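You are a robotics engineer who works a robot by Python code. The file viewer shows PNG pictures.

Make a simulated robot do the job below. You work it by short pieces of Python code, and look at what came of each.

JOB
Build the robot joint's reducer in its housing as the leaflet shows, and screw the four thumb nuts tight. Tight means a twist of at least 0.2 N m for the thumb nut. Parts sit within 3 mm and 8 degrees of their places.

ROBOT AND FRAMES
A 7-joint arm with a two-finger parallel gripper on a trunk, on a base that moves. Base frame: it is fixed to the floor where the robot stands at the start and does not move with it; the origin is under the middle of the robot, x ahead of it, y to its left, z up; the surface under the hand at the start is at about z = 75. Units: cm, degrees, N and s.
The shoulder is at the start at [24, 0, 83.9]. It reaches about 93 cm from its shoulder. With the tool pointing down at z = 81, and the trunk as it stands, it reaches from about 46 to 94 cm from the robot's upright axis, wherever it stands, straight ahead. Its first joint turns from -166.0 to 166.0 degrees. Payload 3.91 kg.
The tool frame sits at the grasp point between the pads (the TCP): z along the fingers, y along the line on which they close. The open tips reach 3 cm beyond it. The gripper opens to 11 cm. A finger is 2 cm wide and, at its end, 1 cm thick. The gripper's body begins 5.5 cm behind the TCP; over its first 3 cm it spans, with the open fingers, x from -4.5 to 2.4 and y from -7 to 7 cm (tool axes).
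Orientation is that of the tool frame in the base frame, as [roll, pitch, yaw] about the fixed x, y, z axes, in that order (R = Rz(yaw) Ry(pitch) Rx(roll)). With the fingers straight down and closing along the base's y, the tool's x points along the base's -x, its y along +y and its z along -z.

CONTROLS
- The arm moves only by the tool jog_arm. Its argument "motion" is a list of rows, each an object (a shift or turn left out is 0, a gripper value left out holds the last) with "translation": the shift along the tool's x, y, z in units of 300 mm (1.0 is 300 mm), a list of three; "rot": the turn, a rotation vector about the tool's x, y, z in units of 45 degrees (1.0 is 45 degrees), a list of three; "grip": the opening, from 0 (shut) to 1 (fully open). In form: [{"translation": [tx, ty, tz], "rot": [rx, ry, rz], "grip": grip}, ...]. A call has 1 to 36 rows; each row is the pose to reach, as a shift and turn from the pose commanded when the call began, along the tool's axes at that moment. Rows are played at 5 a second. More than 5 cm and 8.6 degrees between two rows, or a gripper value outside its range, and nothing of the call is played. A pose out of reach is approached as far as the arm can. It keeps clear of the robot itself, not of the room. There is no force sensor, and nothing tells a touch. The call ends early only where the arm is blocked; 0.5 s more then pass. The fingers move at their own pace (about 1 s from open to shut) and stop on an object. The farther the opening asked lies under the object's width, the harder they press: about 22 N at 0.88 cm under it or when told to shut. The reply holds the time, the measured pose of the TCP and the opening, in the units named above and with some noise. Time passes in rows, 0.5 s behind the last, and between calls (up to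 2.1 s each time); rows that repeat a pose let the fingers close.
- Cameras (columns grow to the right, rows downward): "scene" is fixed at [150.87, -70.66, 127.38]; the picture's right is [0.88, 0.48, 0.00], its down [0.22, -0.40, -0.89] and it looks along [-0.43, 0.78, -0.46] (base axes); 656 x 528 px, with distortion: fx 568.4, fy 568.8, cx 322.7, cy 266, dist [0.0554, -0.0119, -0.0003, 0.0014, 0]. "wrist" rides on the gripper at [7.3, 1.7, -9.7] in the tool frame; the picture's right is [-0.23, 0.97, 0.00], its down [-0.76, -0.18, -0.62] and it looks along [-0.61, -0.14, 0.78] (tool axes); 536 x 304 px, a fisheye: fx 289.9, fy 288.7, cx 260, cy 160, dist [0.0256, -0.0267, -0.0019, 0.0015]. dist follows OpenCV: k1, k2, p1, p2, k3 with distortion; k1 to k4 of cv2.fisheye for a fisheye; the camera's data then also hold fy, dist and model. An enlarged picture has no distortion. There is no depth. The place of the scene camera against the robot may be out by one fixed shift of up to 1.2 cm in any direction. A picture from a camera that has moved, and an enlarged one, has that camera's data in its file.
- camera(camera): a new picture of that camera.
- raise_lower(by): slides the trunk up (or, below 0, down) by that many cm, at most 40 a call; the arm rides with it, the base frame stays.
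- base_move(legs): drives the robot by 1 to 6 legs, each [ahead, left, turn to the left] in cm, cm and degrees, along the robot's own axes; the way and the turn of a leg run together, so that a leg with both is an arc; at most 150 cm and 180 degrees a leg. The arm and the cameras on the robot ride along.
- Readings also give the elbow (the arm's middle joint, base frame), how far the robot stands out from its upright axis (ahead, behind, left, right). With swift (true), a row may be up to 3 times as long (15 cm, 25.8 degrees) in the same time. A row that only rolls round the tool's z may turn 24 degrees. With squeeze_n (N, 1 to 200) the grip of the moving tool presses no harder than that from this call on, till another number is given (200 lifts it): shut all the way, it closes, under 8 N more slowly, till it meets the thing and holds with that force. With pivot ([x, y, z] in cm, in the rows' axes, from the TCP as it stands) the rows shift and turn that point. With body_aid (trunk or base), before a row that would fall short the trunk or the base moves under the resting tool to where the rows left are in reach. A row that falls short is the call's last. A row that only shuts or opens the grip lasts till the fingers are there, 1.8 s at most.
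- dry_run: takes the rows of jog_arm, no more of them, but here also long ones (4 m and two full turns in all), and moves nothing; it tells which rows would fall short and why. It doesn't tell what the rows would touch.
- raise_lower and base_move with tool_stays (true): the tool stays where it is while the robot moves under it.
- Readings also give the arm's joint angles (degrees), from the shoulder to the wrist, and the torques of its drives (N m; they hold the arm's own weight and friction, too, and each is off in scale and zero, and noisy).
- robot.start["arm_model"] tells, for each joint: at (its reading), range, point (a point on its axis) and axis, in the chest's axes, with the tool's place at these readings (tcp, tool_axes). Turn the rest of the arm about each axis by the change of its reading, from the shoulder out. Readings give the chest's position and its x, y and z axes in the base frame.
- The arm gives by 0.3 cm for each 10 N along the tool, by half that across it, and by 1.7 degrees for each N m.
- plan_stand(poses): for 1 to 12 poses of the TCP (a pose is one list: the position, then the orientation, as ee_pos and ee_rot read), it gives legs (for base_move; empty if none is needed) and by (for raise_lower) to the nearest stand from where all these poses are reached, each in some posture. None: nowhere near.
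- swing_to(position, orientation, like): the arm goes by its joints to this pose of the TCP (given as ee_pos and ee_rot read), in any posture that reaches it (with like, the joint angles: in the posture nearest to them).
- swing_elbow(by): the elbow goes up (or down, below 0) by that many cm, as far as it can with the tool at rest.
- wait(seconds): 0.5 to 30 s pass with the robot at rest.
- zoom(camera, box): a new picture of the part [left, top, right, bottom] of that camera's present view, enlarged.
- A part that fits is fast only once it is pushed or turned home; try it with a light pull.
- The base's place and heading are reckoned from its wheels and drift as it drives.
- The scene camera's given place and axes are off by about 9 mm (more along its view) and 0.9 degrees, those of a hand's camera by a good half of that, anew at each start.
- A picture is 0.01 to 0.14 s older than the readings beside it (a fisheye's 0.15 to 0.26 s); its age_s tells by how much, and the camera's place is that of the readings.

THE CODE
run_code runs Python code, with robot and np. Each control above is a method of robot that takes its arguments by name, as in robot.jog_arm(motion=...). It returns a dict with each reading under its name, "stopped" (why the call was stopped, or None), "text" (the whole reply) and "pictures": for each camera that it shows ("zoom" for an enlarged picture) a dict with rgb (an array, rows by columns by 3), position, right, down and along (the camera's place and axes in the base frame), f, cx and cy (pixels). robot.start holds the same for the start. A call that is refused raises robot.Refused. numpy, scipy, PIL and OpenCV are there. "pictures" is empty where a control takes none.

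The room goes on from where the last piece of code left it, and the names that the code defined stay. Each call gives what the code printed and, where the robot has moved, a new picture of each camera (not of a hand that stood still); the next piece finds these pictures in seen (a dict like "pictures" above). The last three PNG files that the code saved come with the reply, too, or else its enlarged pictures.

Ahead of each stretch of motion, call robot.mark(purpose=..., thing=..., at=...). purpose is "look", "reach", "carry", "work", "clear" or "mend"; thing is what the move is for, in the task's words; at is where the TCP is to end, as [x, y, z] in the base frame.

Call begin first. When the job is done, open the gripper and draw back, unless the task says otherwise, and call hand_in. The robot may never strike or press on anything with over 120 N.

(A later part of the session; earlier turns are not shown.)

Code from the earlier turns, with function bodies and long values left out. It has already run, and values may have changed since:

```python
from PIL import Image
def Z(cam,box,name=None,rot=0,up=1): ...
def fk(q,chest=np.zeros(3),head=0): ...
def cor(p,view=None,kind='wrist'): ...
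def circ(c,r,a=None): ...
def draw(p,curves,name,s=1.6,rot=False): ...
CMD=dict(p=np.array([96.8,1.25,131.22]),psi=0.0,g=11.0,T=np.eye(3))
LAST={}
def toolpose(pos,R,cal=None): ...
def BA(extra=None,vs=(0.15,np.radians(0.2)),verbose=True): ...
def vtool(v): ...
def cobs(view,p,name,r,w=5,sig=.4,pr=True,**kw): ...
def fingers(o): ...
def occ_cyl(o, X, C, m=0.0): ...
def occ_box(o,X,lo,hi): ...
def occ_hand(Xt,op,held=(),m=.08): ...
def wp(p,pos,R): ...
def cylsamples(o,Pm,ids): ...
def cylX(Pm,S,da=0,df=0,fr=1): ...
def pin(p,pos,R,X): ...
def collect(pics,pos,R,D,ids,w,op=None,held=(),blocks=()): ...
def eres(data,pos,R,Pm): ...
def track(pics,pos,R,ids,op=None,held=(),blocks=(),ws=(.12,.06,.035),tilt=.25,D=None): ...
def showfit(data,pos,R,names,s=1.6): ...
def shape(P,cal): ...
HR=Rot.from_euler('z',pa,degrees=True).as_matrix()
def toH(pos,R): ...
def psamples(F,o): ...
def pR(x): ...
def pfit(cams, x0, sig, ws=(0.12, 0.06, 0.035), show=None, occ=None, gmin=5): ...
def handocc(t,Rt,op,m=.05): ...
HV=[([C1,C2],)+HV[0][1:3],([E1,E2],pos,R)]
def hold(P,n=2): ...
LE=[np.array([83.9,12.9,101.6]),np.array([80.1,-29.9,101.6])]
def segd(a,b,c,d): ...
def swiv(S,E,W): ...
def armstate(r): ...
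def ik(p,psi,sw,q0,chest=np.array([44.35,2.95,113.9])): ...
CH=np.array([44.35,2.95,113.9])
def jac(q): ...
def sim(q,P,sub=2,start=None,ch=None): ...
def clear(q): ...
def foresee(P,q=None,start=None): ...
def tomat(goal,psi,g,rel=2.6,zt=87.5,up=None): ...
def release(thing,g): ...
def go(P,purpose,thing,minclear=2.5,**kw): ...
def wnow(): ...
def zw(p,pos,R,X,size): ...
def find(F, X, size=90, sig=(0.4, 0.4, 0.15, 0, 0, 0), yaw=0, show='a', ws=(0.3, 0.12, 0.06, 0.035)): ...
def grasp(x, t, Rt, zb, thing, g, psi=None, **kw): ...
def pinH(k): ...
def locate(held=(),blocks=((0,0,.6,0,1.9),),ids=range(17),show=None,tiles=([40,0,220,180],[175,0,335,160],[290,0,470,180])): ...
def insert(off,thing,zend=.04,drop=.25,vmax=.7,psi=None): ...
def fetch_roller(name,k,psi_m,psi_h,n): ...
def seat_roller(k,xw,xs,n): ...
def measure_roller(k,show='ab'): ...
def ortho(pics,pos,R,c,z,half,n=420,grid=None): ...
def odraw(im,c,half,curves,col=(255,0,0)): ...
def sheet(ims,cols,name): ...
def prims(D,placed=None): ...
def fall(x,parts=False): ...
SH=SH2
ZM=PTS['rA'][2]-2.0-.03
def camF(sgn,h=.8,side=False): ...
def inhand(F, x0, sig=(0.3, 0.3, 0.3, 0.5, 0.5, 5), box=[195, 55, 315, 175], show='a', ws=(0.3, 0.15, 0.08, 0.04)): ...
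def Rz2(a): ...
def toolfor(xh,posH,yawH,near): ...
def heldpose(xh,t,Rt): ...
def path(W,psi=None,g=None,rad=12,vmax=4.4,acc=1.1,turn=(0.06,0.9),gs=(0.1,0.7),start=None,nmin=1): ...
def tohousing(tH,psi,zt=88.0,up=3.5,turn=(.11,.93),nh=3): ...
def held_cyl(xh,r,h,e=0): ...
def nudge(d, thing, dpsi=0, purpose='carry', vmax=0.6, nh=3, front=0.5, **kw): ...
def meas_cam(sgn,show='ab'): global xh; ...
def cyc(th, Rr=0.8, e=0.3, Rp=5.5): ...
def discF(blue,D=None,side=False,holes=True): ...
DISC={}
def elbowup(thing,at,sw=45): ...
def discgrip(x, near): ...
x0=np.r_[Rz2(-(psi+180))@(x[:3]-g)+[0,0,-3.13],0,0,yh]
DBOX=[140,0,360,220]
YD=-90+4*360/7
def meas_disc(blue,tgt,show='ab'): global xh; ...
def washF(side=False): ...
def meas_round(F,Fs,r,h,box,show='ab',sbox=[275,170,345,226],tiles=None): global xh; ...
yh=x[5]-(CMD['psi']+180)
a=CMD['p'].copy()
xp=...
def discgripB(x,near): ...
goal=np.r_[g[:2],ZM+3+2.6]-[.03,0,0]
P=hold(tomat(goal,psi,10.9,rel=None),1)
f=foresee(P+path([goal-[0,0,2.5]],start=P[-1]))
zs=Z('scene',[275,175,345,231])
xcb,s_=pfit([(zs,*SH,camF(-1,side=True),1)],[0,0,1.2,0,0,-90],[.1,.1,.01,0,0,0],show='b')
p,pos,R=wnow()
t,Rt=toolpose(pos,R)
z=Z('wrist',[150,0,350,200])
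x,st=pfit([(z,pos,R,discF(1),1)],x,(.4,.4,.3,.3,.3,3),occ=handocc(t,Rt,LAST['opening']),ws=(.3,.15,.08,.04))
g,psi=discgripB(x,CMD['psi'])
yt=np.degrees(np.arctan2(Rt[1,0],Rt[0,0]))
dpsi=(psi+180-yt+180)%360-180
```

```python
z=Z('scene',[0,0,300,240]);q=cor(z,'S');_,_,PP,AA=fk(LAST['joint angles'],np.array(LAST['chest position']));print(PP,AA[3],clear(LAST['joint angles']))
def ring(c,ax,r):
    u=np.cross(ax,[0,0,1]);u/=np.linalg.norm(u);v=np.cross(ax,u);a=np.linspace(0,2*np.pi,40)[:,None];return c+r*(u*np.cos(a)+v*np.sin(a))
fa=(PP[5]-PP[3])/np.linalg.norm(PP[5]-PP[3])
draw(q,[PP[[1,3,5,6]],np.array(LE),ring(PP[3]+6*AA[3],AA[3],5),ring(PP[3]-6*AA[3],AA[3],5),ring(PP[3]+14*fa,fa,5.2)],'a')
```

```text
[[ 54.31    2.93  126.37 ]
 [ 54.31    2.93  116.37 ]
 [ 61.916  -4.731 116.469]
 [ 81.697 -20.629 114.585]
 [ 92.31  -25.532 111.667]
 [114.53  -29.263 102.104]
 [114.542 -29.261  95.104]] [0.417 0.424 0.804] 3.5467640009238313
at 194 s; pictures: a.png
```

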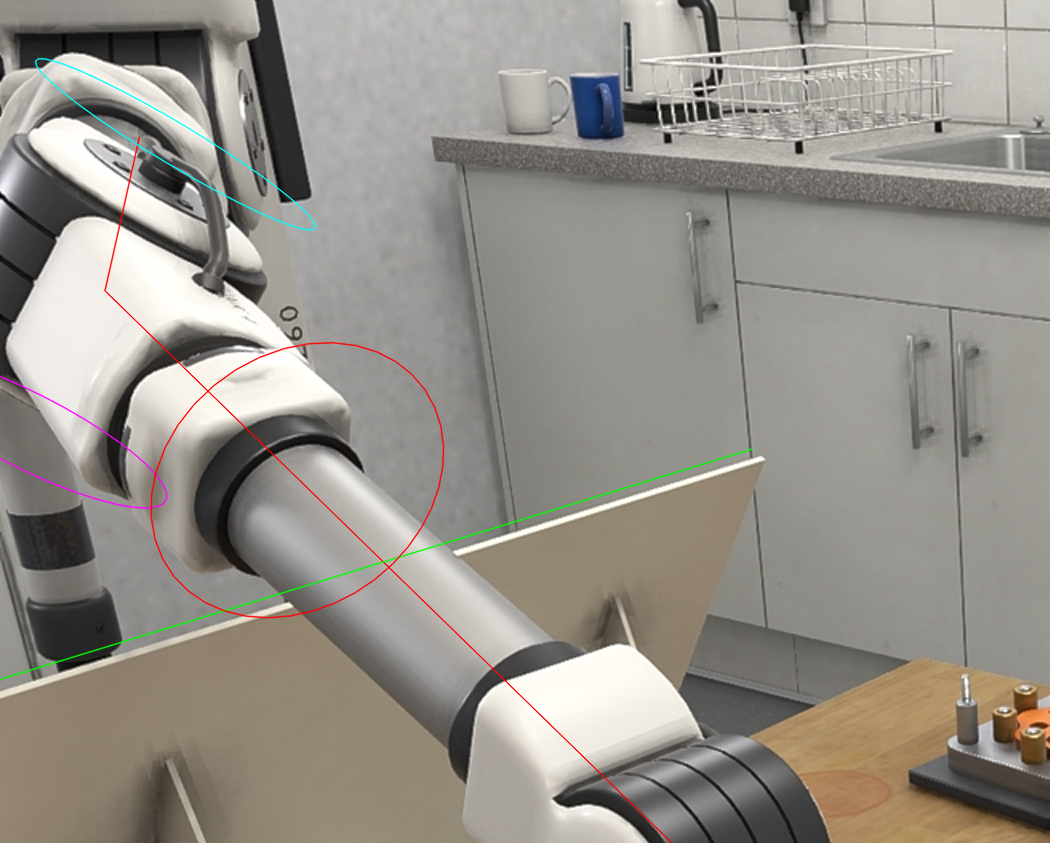

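```python
_go=go
def go(P,purpose,thing,minclear=2.5,**kw):
    CH[:]=LAST['chest position'];return _go(P,purpose,thing,minclear,**kw)
CH[:]=LAST['chest position'];print(CH,LAST['trunk travel left (down, up)'])
grasp(np.r_[g,0,0,0],t,Rt,3.13,'blue disc',8.7,psi=CMD['psi']+dpsi)
yh=x[5]-(psi+180);x0=np.r_[Rz2(-(psi+180))@(x[:3]-g)+[0,0,-3.13],0,0,yh]
xh=inhand(discF(1),x0,box=DBOX,sig=(.3,.3,.3,1,1,3));print(x0)
```

```text
[ 44.31   2.93 116.37] [-65.4, 2.9]
t 195.9 rows 6 stopped None cmd [114.498 -29.124  79.331] -87.92 ee [114.53, -29.16, 79.2] [180.0, 0.0, 91.8] open 9.61
   q [43.9, 87.5, -126.6, 38.5, -61.3, 66.0, -102.6] elbow [82.03, -19.86, 112.71] tq [1.29, 23.01, 4.37, -3.24, 0.07, -0.16, 0.06] chest [44.32, 2.92, 116.37]
   clear 4.2 foreseen (np.float64(4.2), np.float64(4.2), 55)
  in hand [  0.262   0.049  -3.144   0.244  -0.166 -22.496] [(364, 0.21, 0.99)]
[  0.277   0.045  -3.13    0.      0.    -22.497]
at 196 s; pictures: scene, wrist, a.png
```

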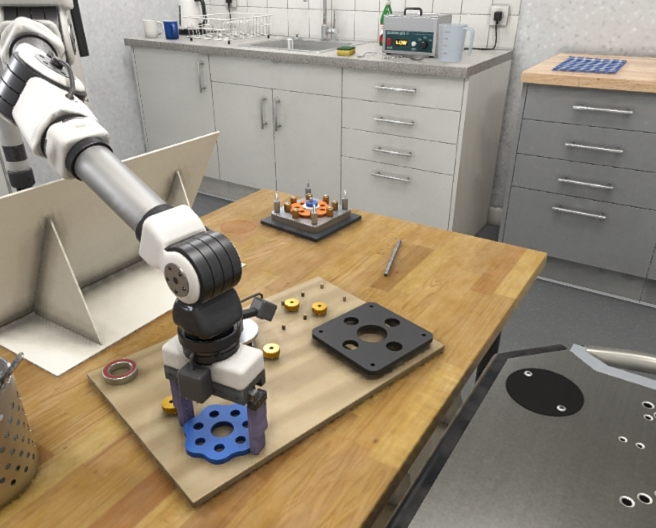

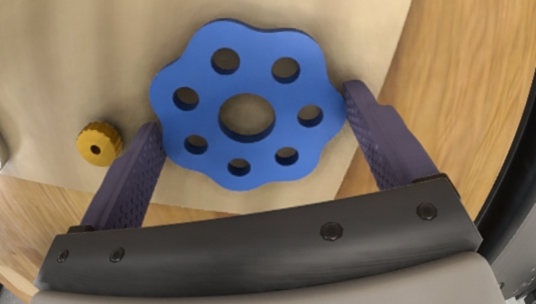

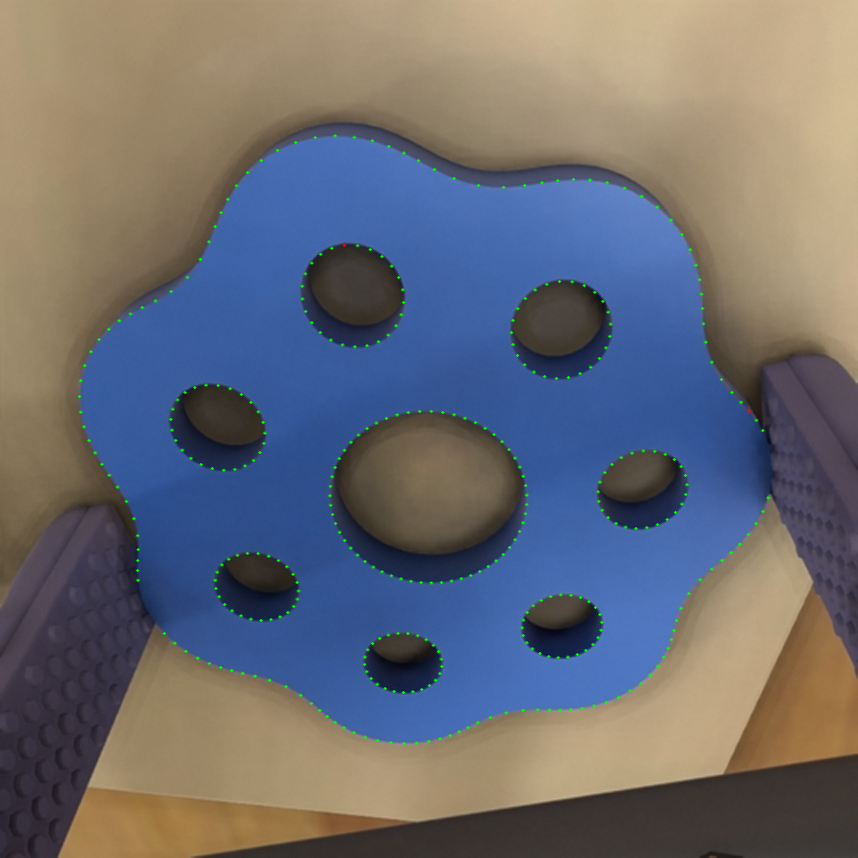

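```python
OFFH=np.array([.11,.07,0.]);TB=(-.01,.268,90.15)
tH,psi=toolfor(xh,[TB[0],TB[1],3.75],TB[2],-78);print(tH,psi)
go(tohousing(tH,psi,zt=88.5),'carry','blue disc')
e,es=meas_disc(1,TB)
```

```text
[0.136 0.045 6.894] -78.17597275505759
t 201.2 rows 26 stopped None cmd [89.891 37.439 84.766] -78.18 ee [90.02, 37.38, 84.66] [-179.9, -0.1, 101.9] open 9.58
   q [1.1, 101.2, -117.0, 101.6, -83.4, 61.6, -5.7] elbow [90.01, 5.58, 122.09] tq [1.15, 16.64, 7.94, -0.47, -0.04, -0.17, 0.11] chest [44.34, 2.96, 116.59]
   clear 10.5 foreseen (np.float64(4.5), np.float64(11.5), 58)
  in hand [  0.258   0.058  -3.153   0.26   -0.086 -22.5  ] [(353, 0.22, 0.99)]
  housing fit (255, 0.46, 0.82) tool in H [0.196 0.022 6.858] [179.963   0.105 112.472] vs readings [0.014 0.04  0.067] vs cmd [ 0.164  0.036 -0.036]
disc in H, by wrist [ 0.048  0.234  3.704 -0.103  0.198 89.972]
scene minus wrist [-0.028  0.037] [-0.098 -0.106  0.015] [(346, 0.09, 1.0)]
error [ 0.058 -0.034  3.704 -0.103  0.198 -0.178] fingers 22.471745869741692 [0.196 0.022 6.858]
at 201 s; pictures: scene, wrist, a.png, b.png
```

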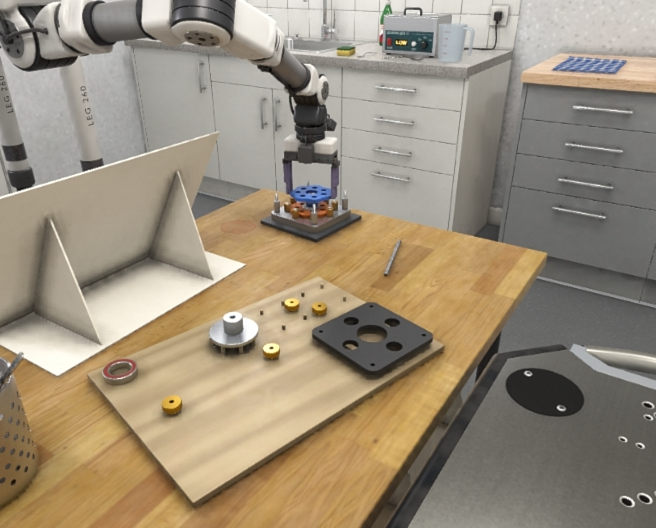

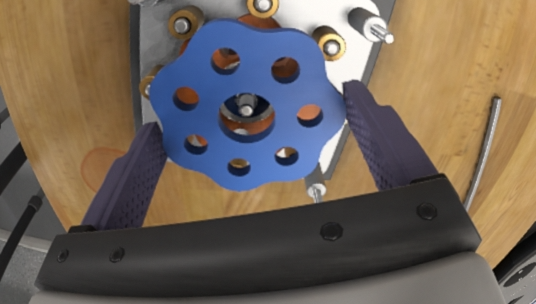

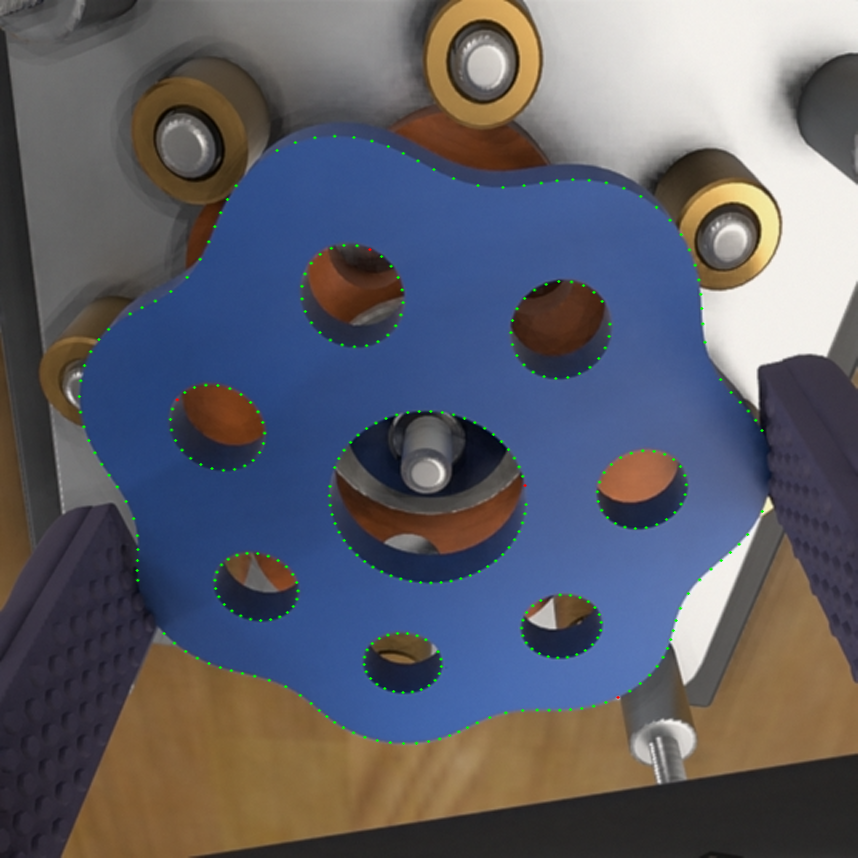

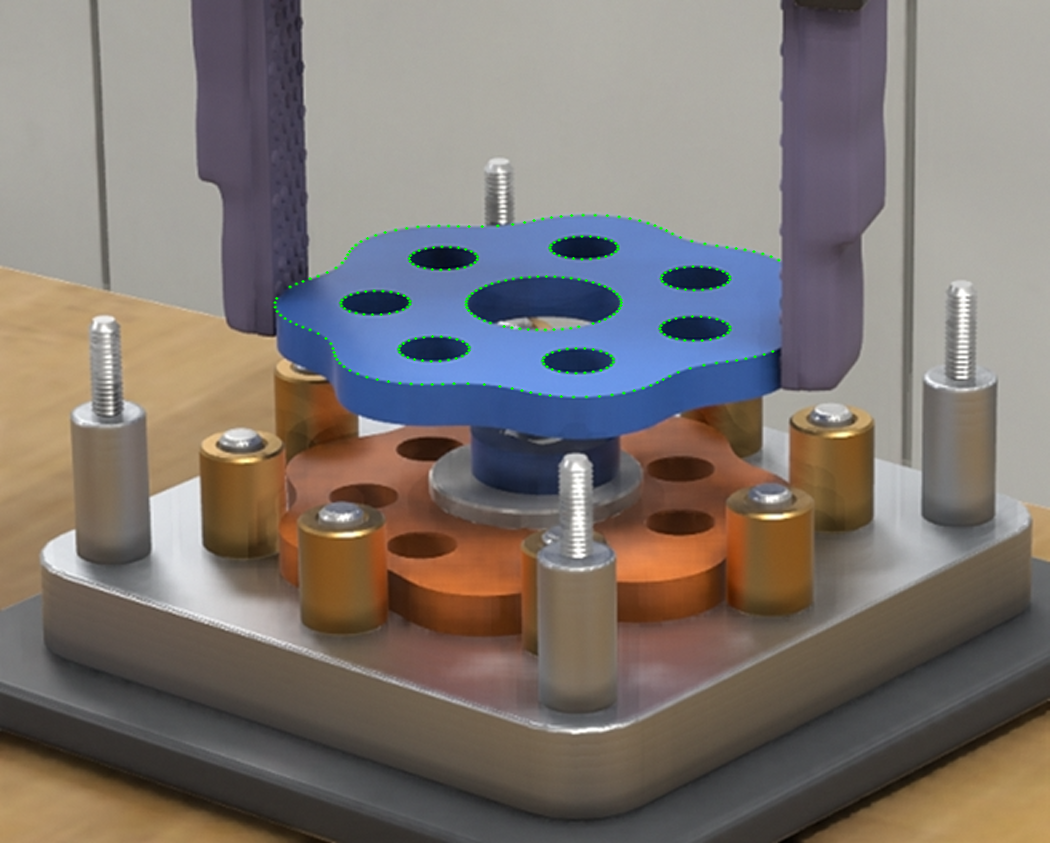

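```python
nudge([-.04,.05,2.15-e[2]+.02],'blue disc',dpsi=.1)
e,es=meas_disc(1,TB)
```

```text
t 202.7 rows 7 stopped None cmd [89.861 37.495 83.231] -78.08 ee [90.07, 37.49, 83.14] [-179.9, -0.1, 101.9] open 9.58
   q [0.5, 99.8, -118.2, 100.6, -84.6, 60.8, -5.5] elbow [90.05, 5.58, 121.1] tq [0.35, 16.09, 7.95, -0.81, 0.0, -0.14, 0.01] chest [44.34, 2.96, 116.59]
   clear 9.8 foreseen (np.float64(9.8), np.float64(9.8), 64)
  in hand [  0.259   0.057  -3.151   0.299  -0.134 -22.508] [(353, 0.22, 0.98)]
  housing fit (287, 0.43, 0.85) tool in H [0.245 0.073 5.383] [-179.903    0.069  112.447] vs readings [ 0.178 -0.002  0.003] vs cmd [0.252 0.02  0.023]
disc in H, by wrist [ 0.09   0.285  2.231 -0.092  0.391 89.939]
scene minus wrist [0.008 0.025] [-0.114 -0.318  0.054] [(338, 0.1, 1.0)]
error [ 0.1    0.017  2.231 -0.092  0.391 -0.211] fingers 22.446818262839326 [0.245 0.073 5.383]
at 203 s; pictures: scene, wrist, a.png, b.png
```

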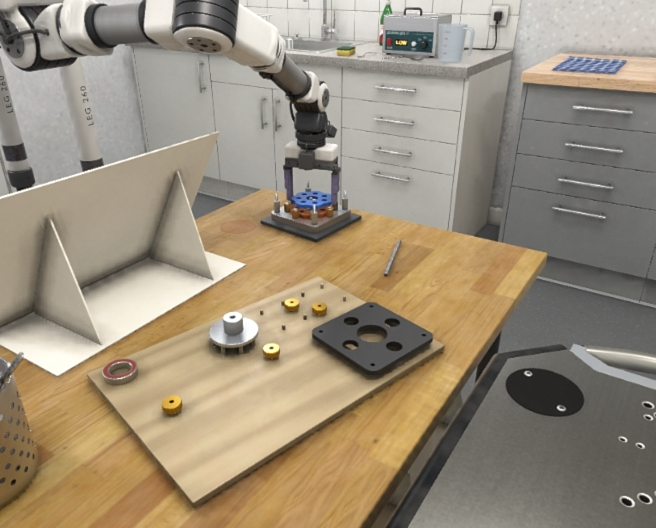

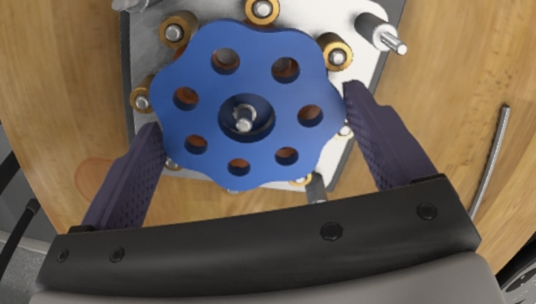

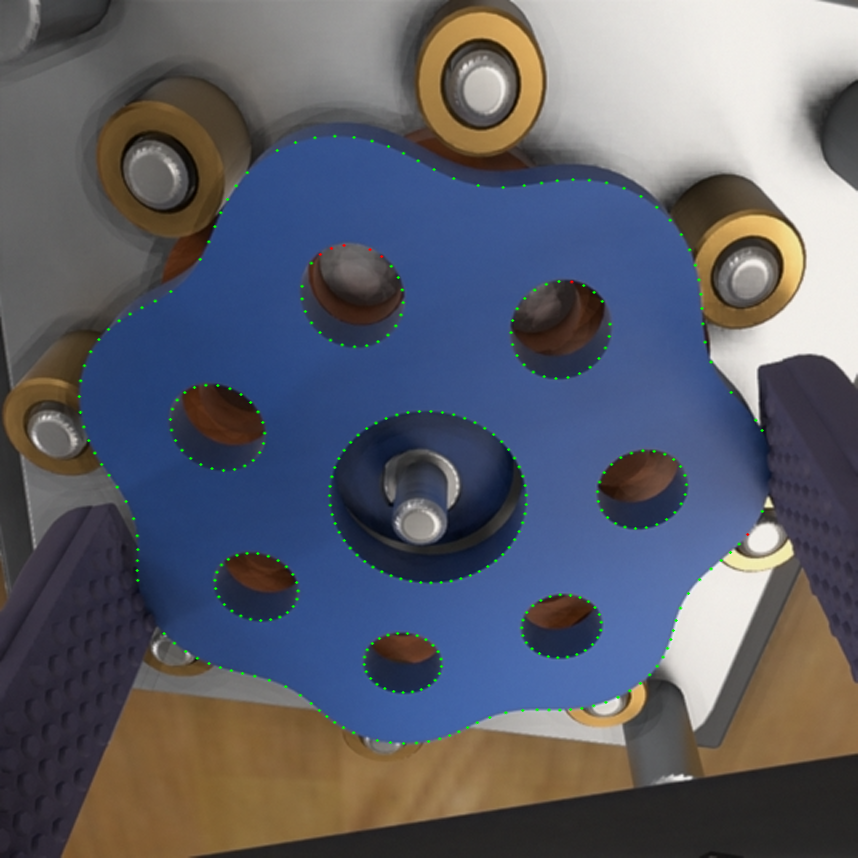

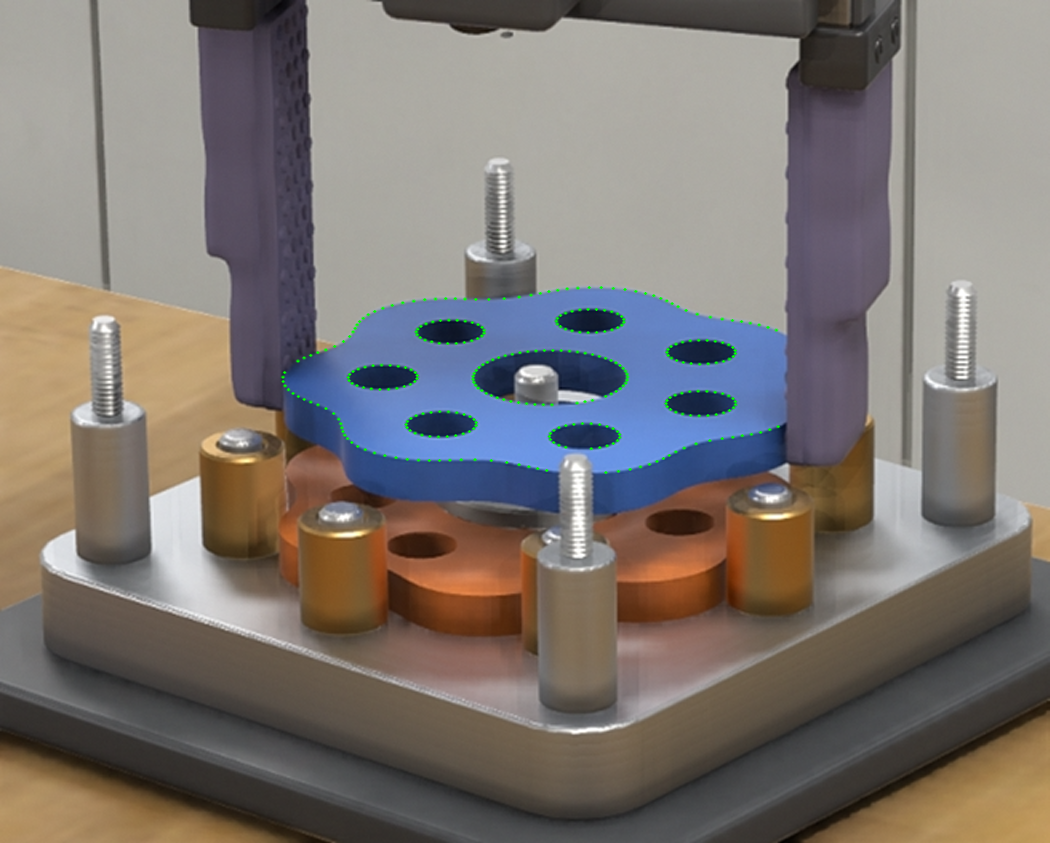

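```python
nudge([-.07,-.015,-.17],'blue disc',dpsi=.05,nh=2)
e,es=meas_disc(1,TB)
```

```text
t 203.6 rows 4 stopped None cmd [89.789 37.493 83.061] -78.03 ee [89.94, 37.51, 83.05] [-179.9, -0.1, 101.9] open 9.58
   q [0.4, 99.7, -118.4, 100.9, -84.9, 60.6, -5.1] elbow [90.04, 5.76, 121.1] tq [0.88, 16.21, 8.63, -0.46, 0.0, -0.05, 0.02] chest [44.34, 2.96, 116.59]
   clear 9.7 foreseen (np.float64(9.7), np.float64(9.7), 64)
  in hand [  0.262   0.056  -3.147   0.282  -0.166 -22.509] [(354, 0.24, 0.97)]
  housing fit (288, 0.42, 0.87) tool in H [0.038 0.035 5.173] [-179.943    0.068  112.447] vs readings [ 0.036  0.124 -0.047] vs cmd [ 0.113  0.024 -0.017]
disc in H, by wrist [-0.115  0.251  2.026 -0.038  0.351 89.938]
scene minus wrist [-0.002  0.024] [-0.172 -0.273  0.017] [(335, 0.1, 1.0)]
error [-0.105 -0.017  2.026 -0.038  0.351 -0.212] fingers 22.447070984747768 [0.038 0.035 5.173]
at 204 s; pictures: scene, wrist, a.png, b.png
```

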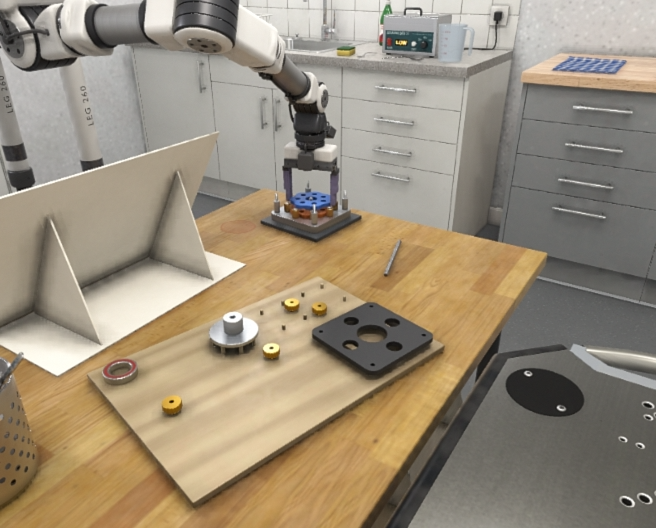

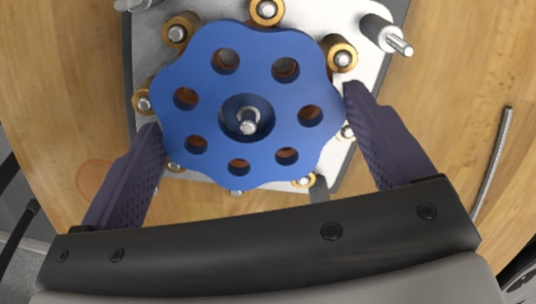

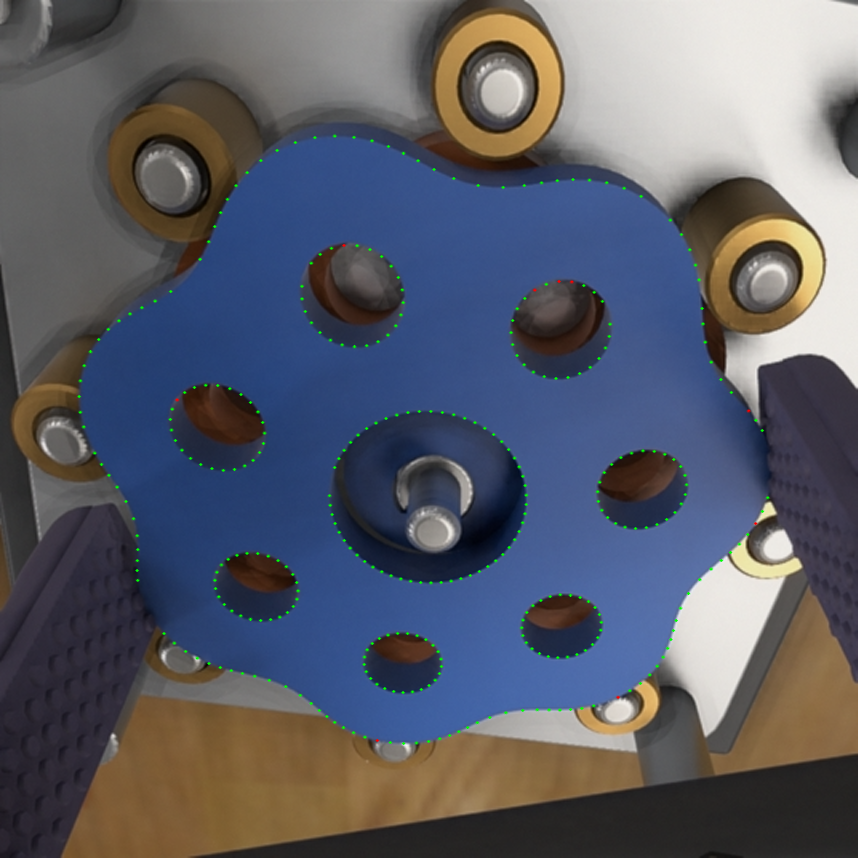

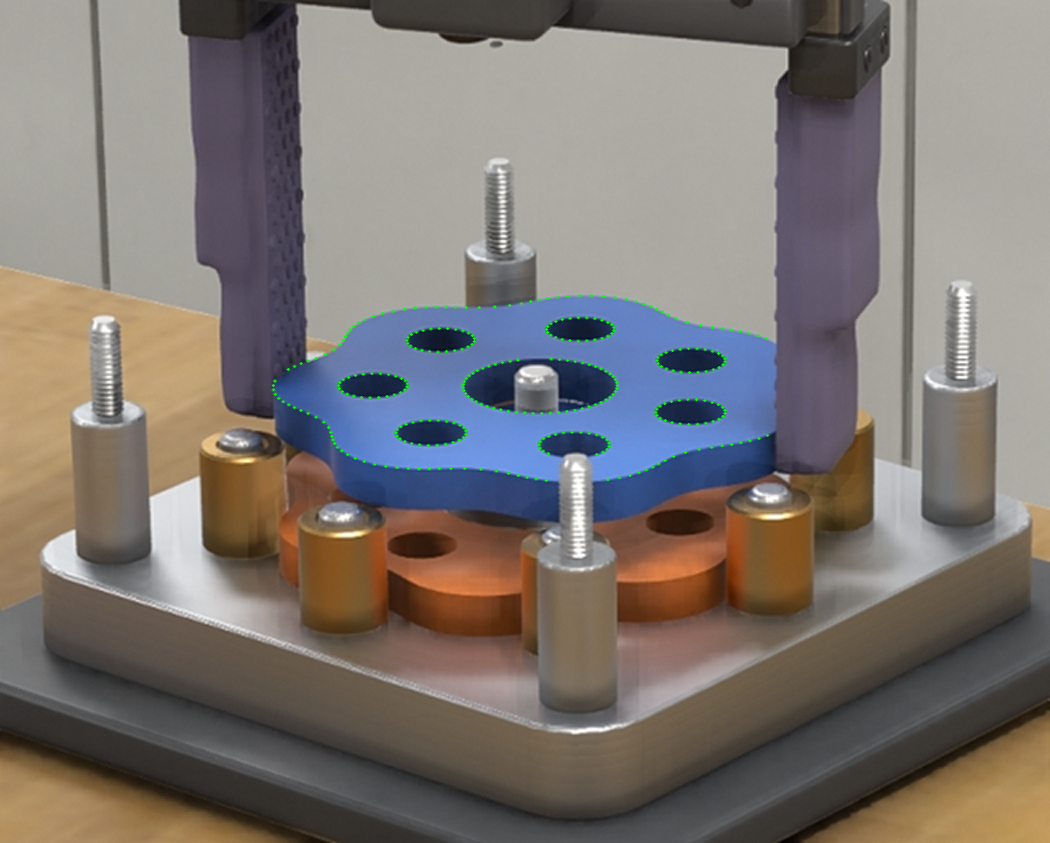

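```python
a=CMD['p'].copy()
P=[(a+HR@np.array(d),CMD['psi'],CMD['g']) for d in ([0,0,-.06],[.005,.005,-.12],[.01,.01,-.18],[.015,.01,-.24])]
go(hold(P,2),'carry','blue disc')
e,es=meas_disc(1,TB)
```

```text
t 204.9 rows 6 stopped None cmd [89.806 37.5   82.821] -78.03 ee [89.94, 37.51, 83.04] [-180.0, -0.1, 101.9] open 9.58
   q [0.3, 99.6, -118.4, 100.6, -84.8, 60.6, -5.3] elbow [90.34, 5.62, 121.2] tq [1.13, 15.41, 6.65, -0.87, -0.15, -0.24, 0.16] chest [44.3, 2.93, 116.6]
   clear 9.7 foreseen (np.float64(9.5), np.float64(9.5), 64)
  in hand [  0.262   0.057  -3.146   0.309  -0.245 -22.5  ] [(351, 0.22, 0.97)]
  housing fit (288, 0.44, 0.85) tool in H [0.078 0.062 5.153] [179.981   0.063 112.479] vs readings [ 0.016  0.105 -0.053] vs cmd [0.141 0.035 0.203]
disc in H, by wrist [-0.073  0.279  2.007  0.057  0.337 89.979]
scene minus wrist [0.015 0.011] [-0.158 -0.232  0.038] [(336, 0.1, 1.0)]
error [-0.063  0.011  2.007  0.057  0.337 -0.171] fingers 22.479406883366746 [0.078 0.062 5.153]
at 205 s; pictures: scene, wrist, a.png, b.png
```

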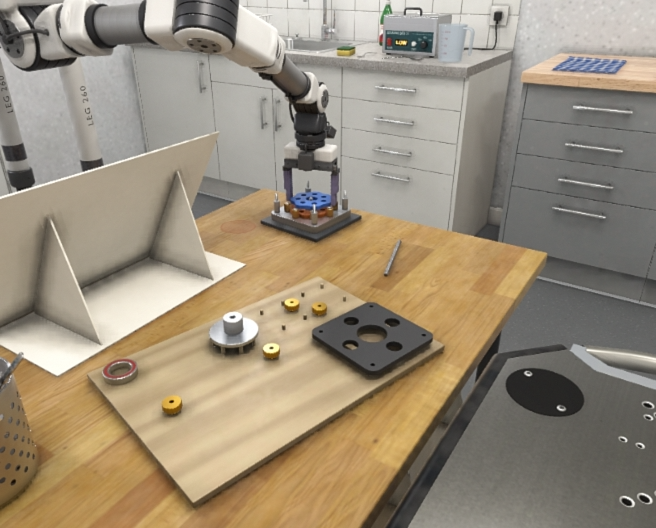

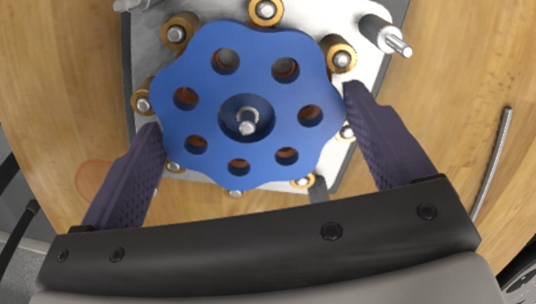

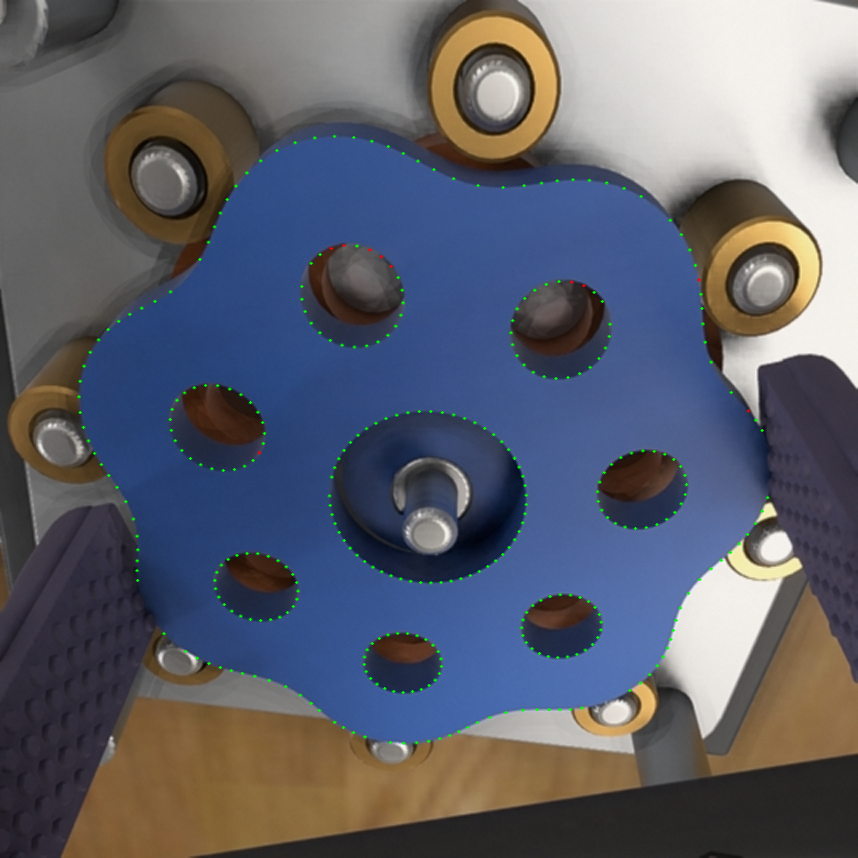

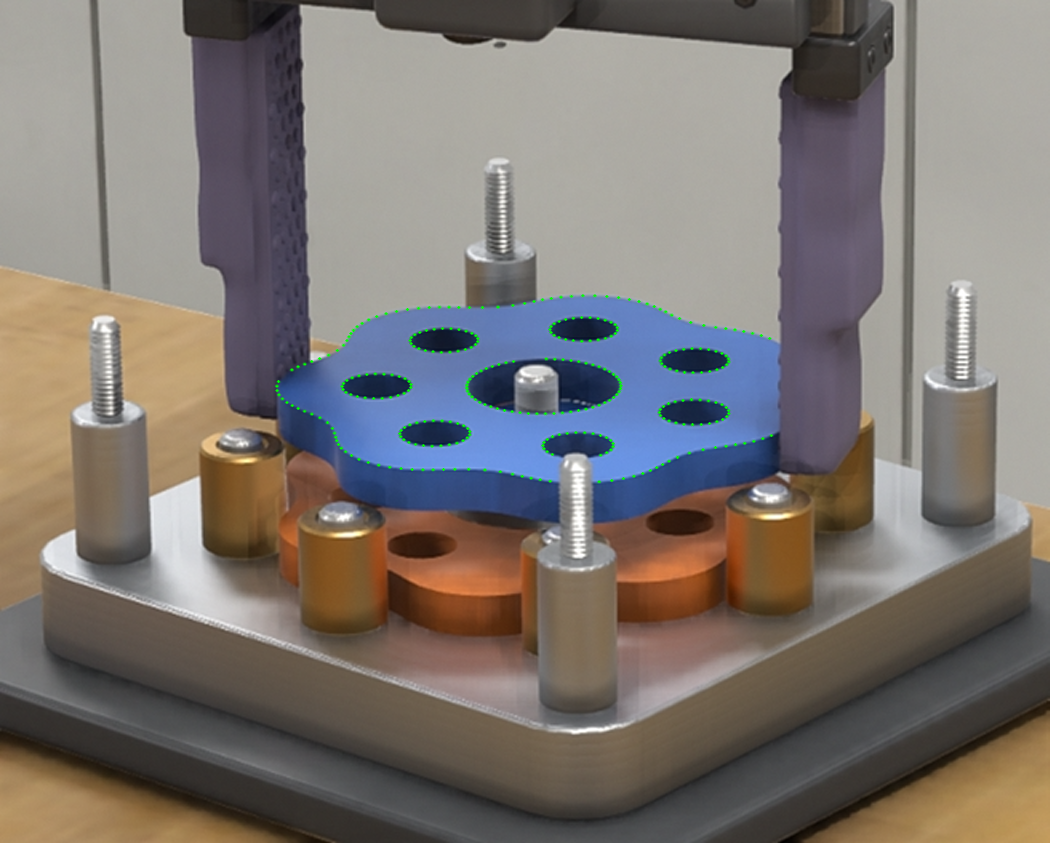

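```python
a=CMD['p'].copy()
P=[(a+HR@np.array(d),CMD['psi'],CMD['g']) for d in ([.03,-.005,.02],[.06,-.01,.03],[.08,-.015,.02],[.08,-.015,-.02])]
go(hold(P,2),'carry','blue disc')
e,es=meas_disc(1,TB)
```

```text
t 206.2 rows 6 stopped None cmd [89.882 37.471 82.801] -78.03 ee [90.07, 37.43, 83.0] [-180.0, -0.1, 101.9] open 9.58
   q [0.4, 99.6, -118.4, 100.6, -84.8, 60.6, -5.4] elbow [90.34, 5.62, 121.2] tq [1.82, 15.0, 6.53, -0.67, -0.17, -0.03, 0.11] chest [44.3, 2.94, 116.6]
   clear 9.7 foreseen (np.float64(9.6), np.float64(9.6), 64)
  in hand [  0.262   0.057  -3.147   0.314  -0.251 -22.51 ] [(356, 0.24, 0.97)]
  housing fit (283, 0.43, 0.86) tool in H [0.159 0.075 5.149] [179.981   0.054 112.503] vs readings [0.015 0.    0.154] vs cmd [0.147 0.063 0.219]
disc in H, by wrist [ 0.008  0.293  2.001  0.069  0.348 89.993]
scene minus wrist [0.013 0.01 ] [-0.141 -0.282  0.039] [(334, 0.1, 1.0)]
error [ 0.018  0.025  2.001  0.069  0.348 -0.157] fingers 22.502703721944183 [0.159 0.075 5.149]
at 206 s; pictures: scene, wrist, a.png, b.png
```

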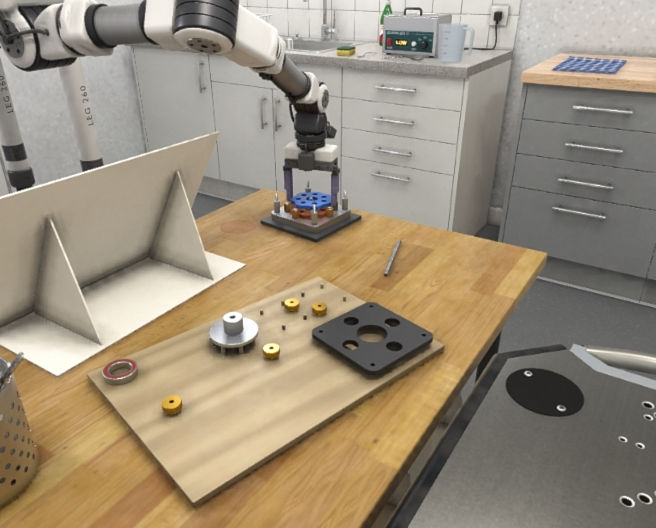

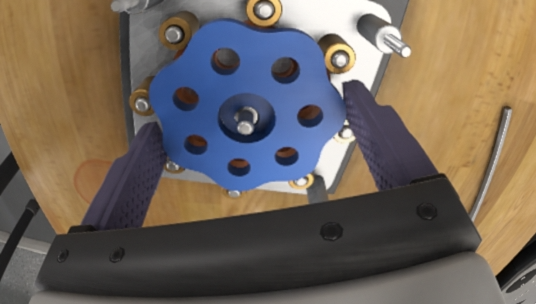

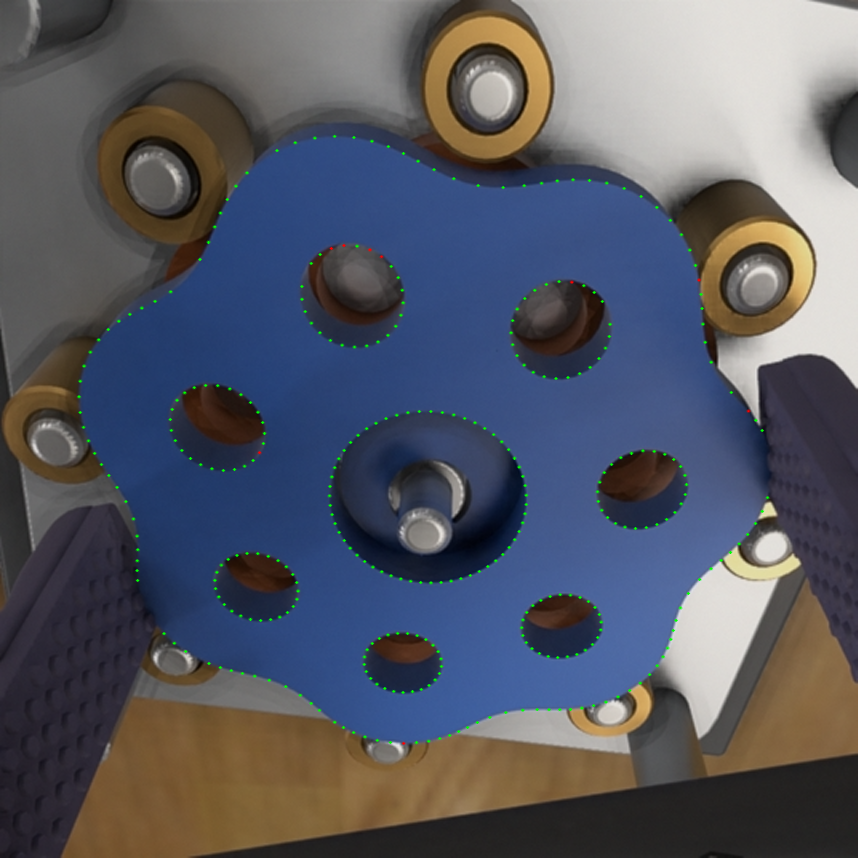

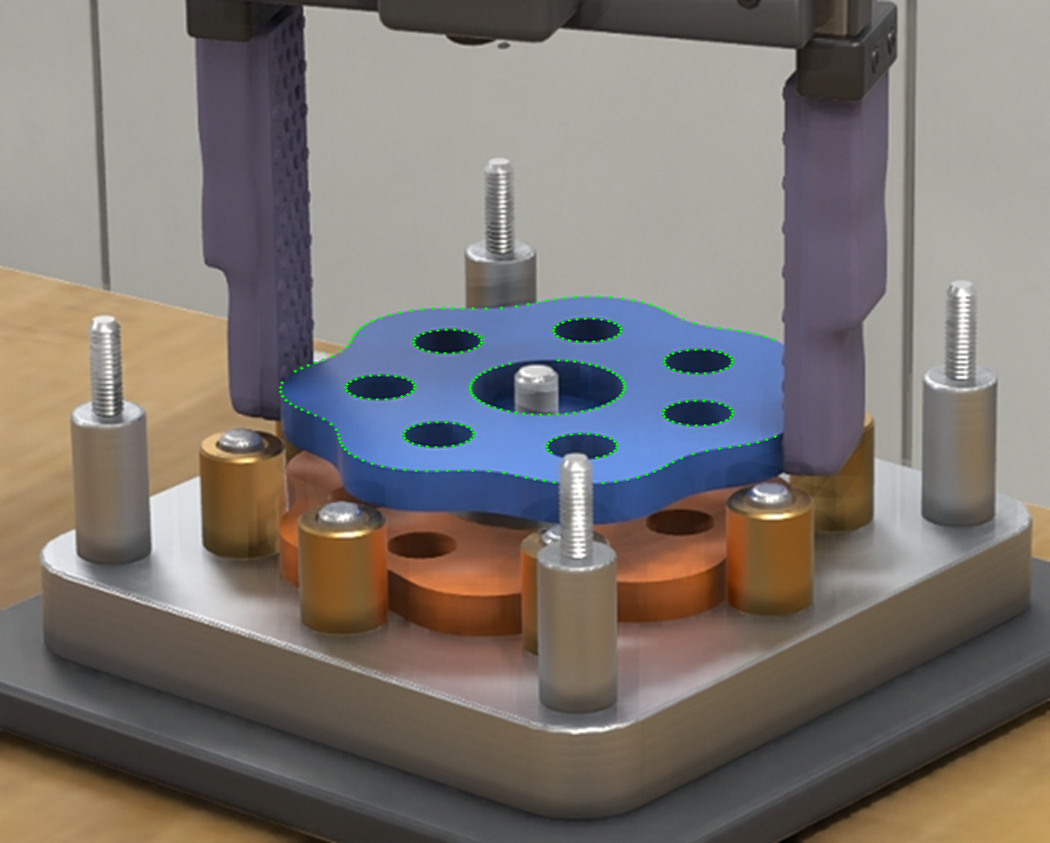

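```python
def holeview(z0,name,c=(0,.3),half=1.8):
    pos,R=HV[-1][1:3];z=Z('wrist',[207,80,287,160]);im=ortho([z],pos,R,c,z0,half,850).astype(float);lo,hi=np.percentile(im,1),np.percentile(im,90)
    im=(np.clip((im-lo)/(hi-lo),0,1)**.7*255).astype(np.uint8);return im,z
im,z=holeview(2.0,'a');xp=e+np.r_[TB[:2],0,0,0,0]
Image.fromarray(im).save('a.png')
Image.fromarray(odraw(im.copy(),(0,.3),1.8,[circ([xp[0],xp[1],0],1.43),circ([0,0,0],.6)])).save('b.png')
```

```text
at 206 s; pictures: a.png, b.png
```

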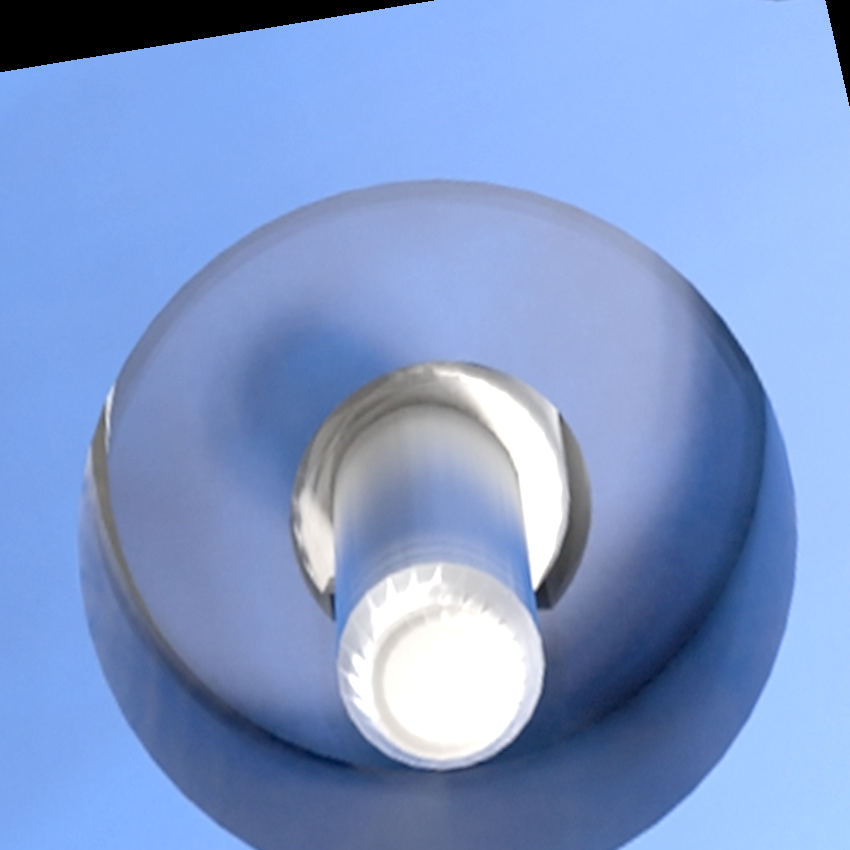

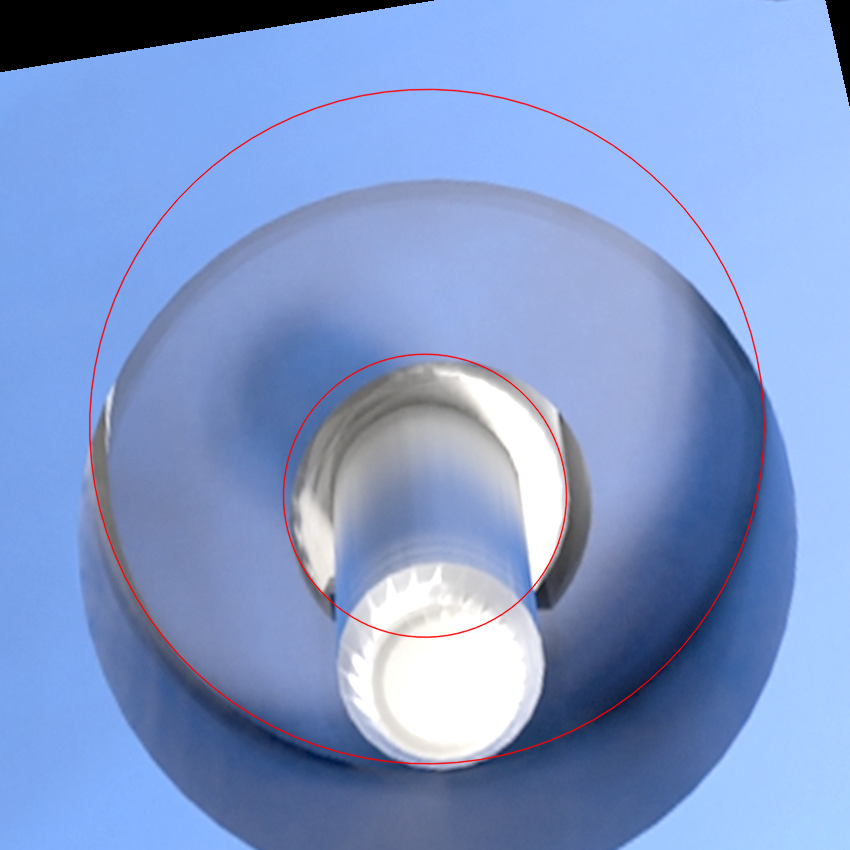

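```python
a=CMD['p'].copy()
P=[(a+HR@np.array(d),CMD['psi'],CMD['g']) for d in ([.015,-.025,.01],[.03,-.05,.01],[.04,-.07,0])]
go(hold(P,2),'carry','blue disc')
e,es=meas_disc(1,TB,show='-b')
if e[2]<1.9:
    nudge([-e[0]*.6,-e[1]*.6,1.2-e[2]-.02],'blue disc',nh=2)
    e,es=meas_disc(1,TB)
else: Image.fromarray(holeview(2.0,'a')[0]).save('a.png')
```

```text
t 207.3 rows 5 stopped None cmd [89.908 37.395 82.801] -78.03 ee [89.95, 37.46, 83.01] [179.9, 0.0, 101.8] open 9.58
   q [0.5, 99.7, -118.4, 100.9, -85.1, 60.4, -5.2] elbow [90.16, 5.73, 121.03] tq [1.29, 14.62, 6.23, -0.55, 0.16, 0.27, 0.15] chest [44.31, 2.95, 116.6]
   clear 9.7 foreseen (np.float64(9.6), np.float64(9.6), 64)
  in hand [  0.262   0.056  -3.145   0.29   -0.253 -22.516] [(354, 0.24, 0.97)]
  housing fit (287, 0.4, 0.85) tool in H [0.148 0.018 5.137] [179.888  -0.066 112.493] vs readings [0.055 0.051 0.001] vs cmd [0.099 0.085 0.208]
disc in H, by wrist [ 0.     0.245  1.992  0.227  0.287 89.976]
scene minus wrist [0.006 0.014] [-0.137 -0.308  0.041] [(335, 0.1, 1.0)]
error [ 0.01  -0.023  1.992  0.227  0.287 -0.174] fingers 22.49269697766403 [0.148 0.018 5.137]
at 207 s; pictures: scene, wrist, b.png, a.png
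```

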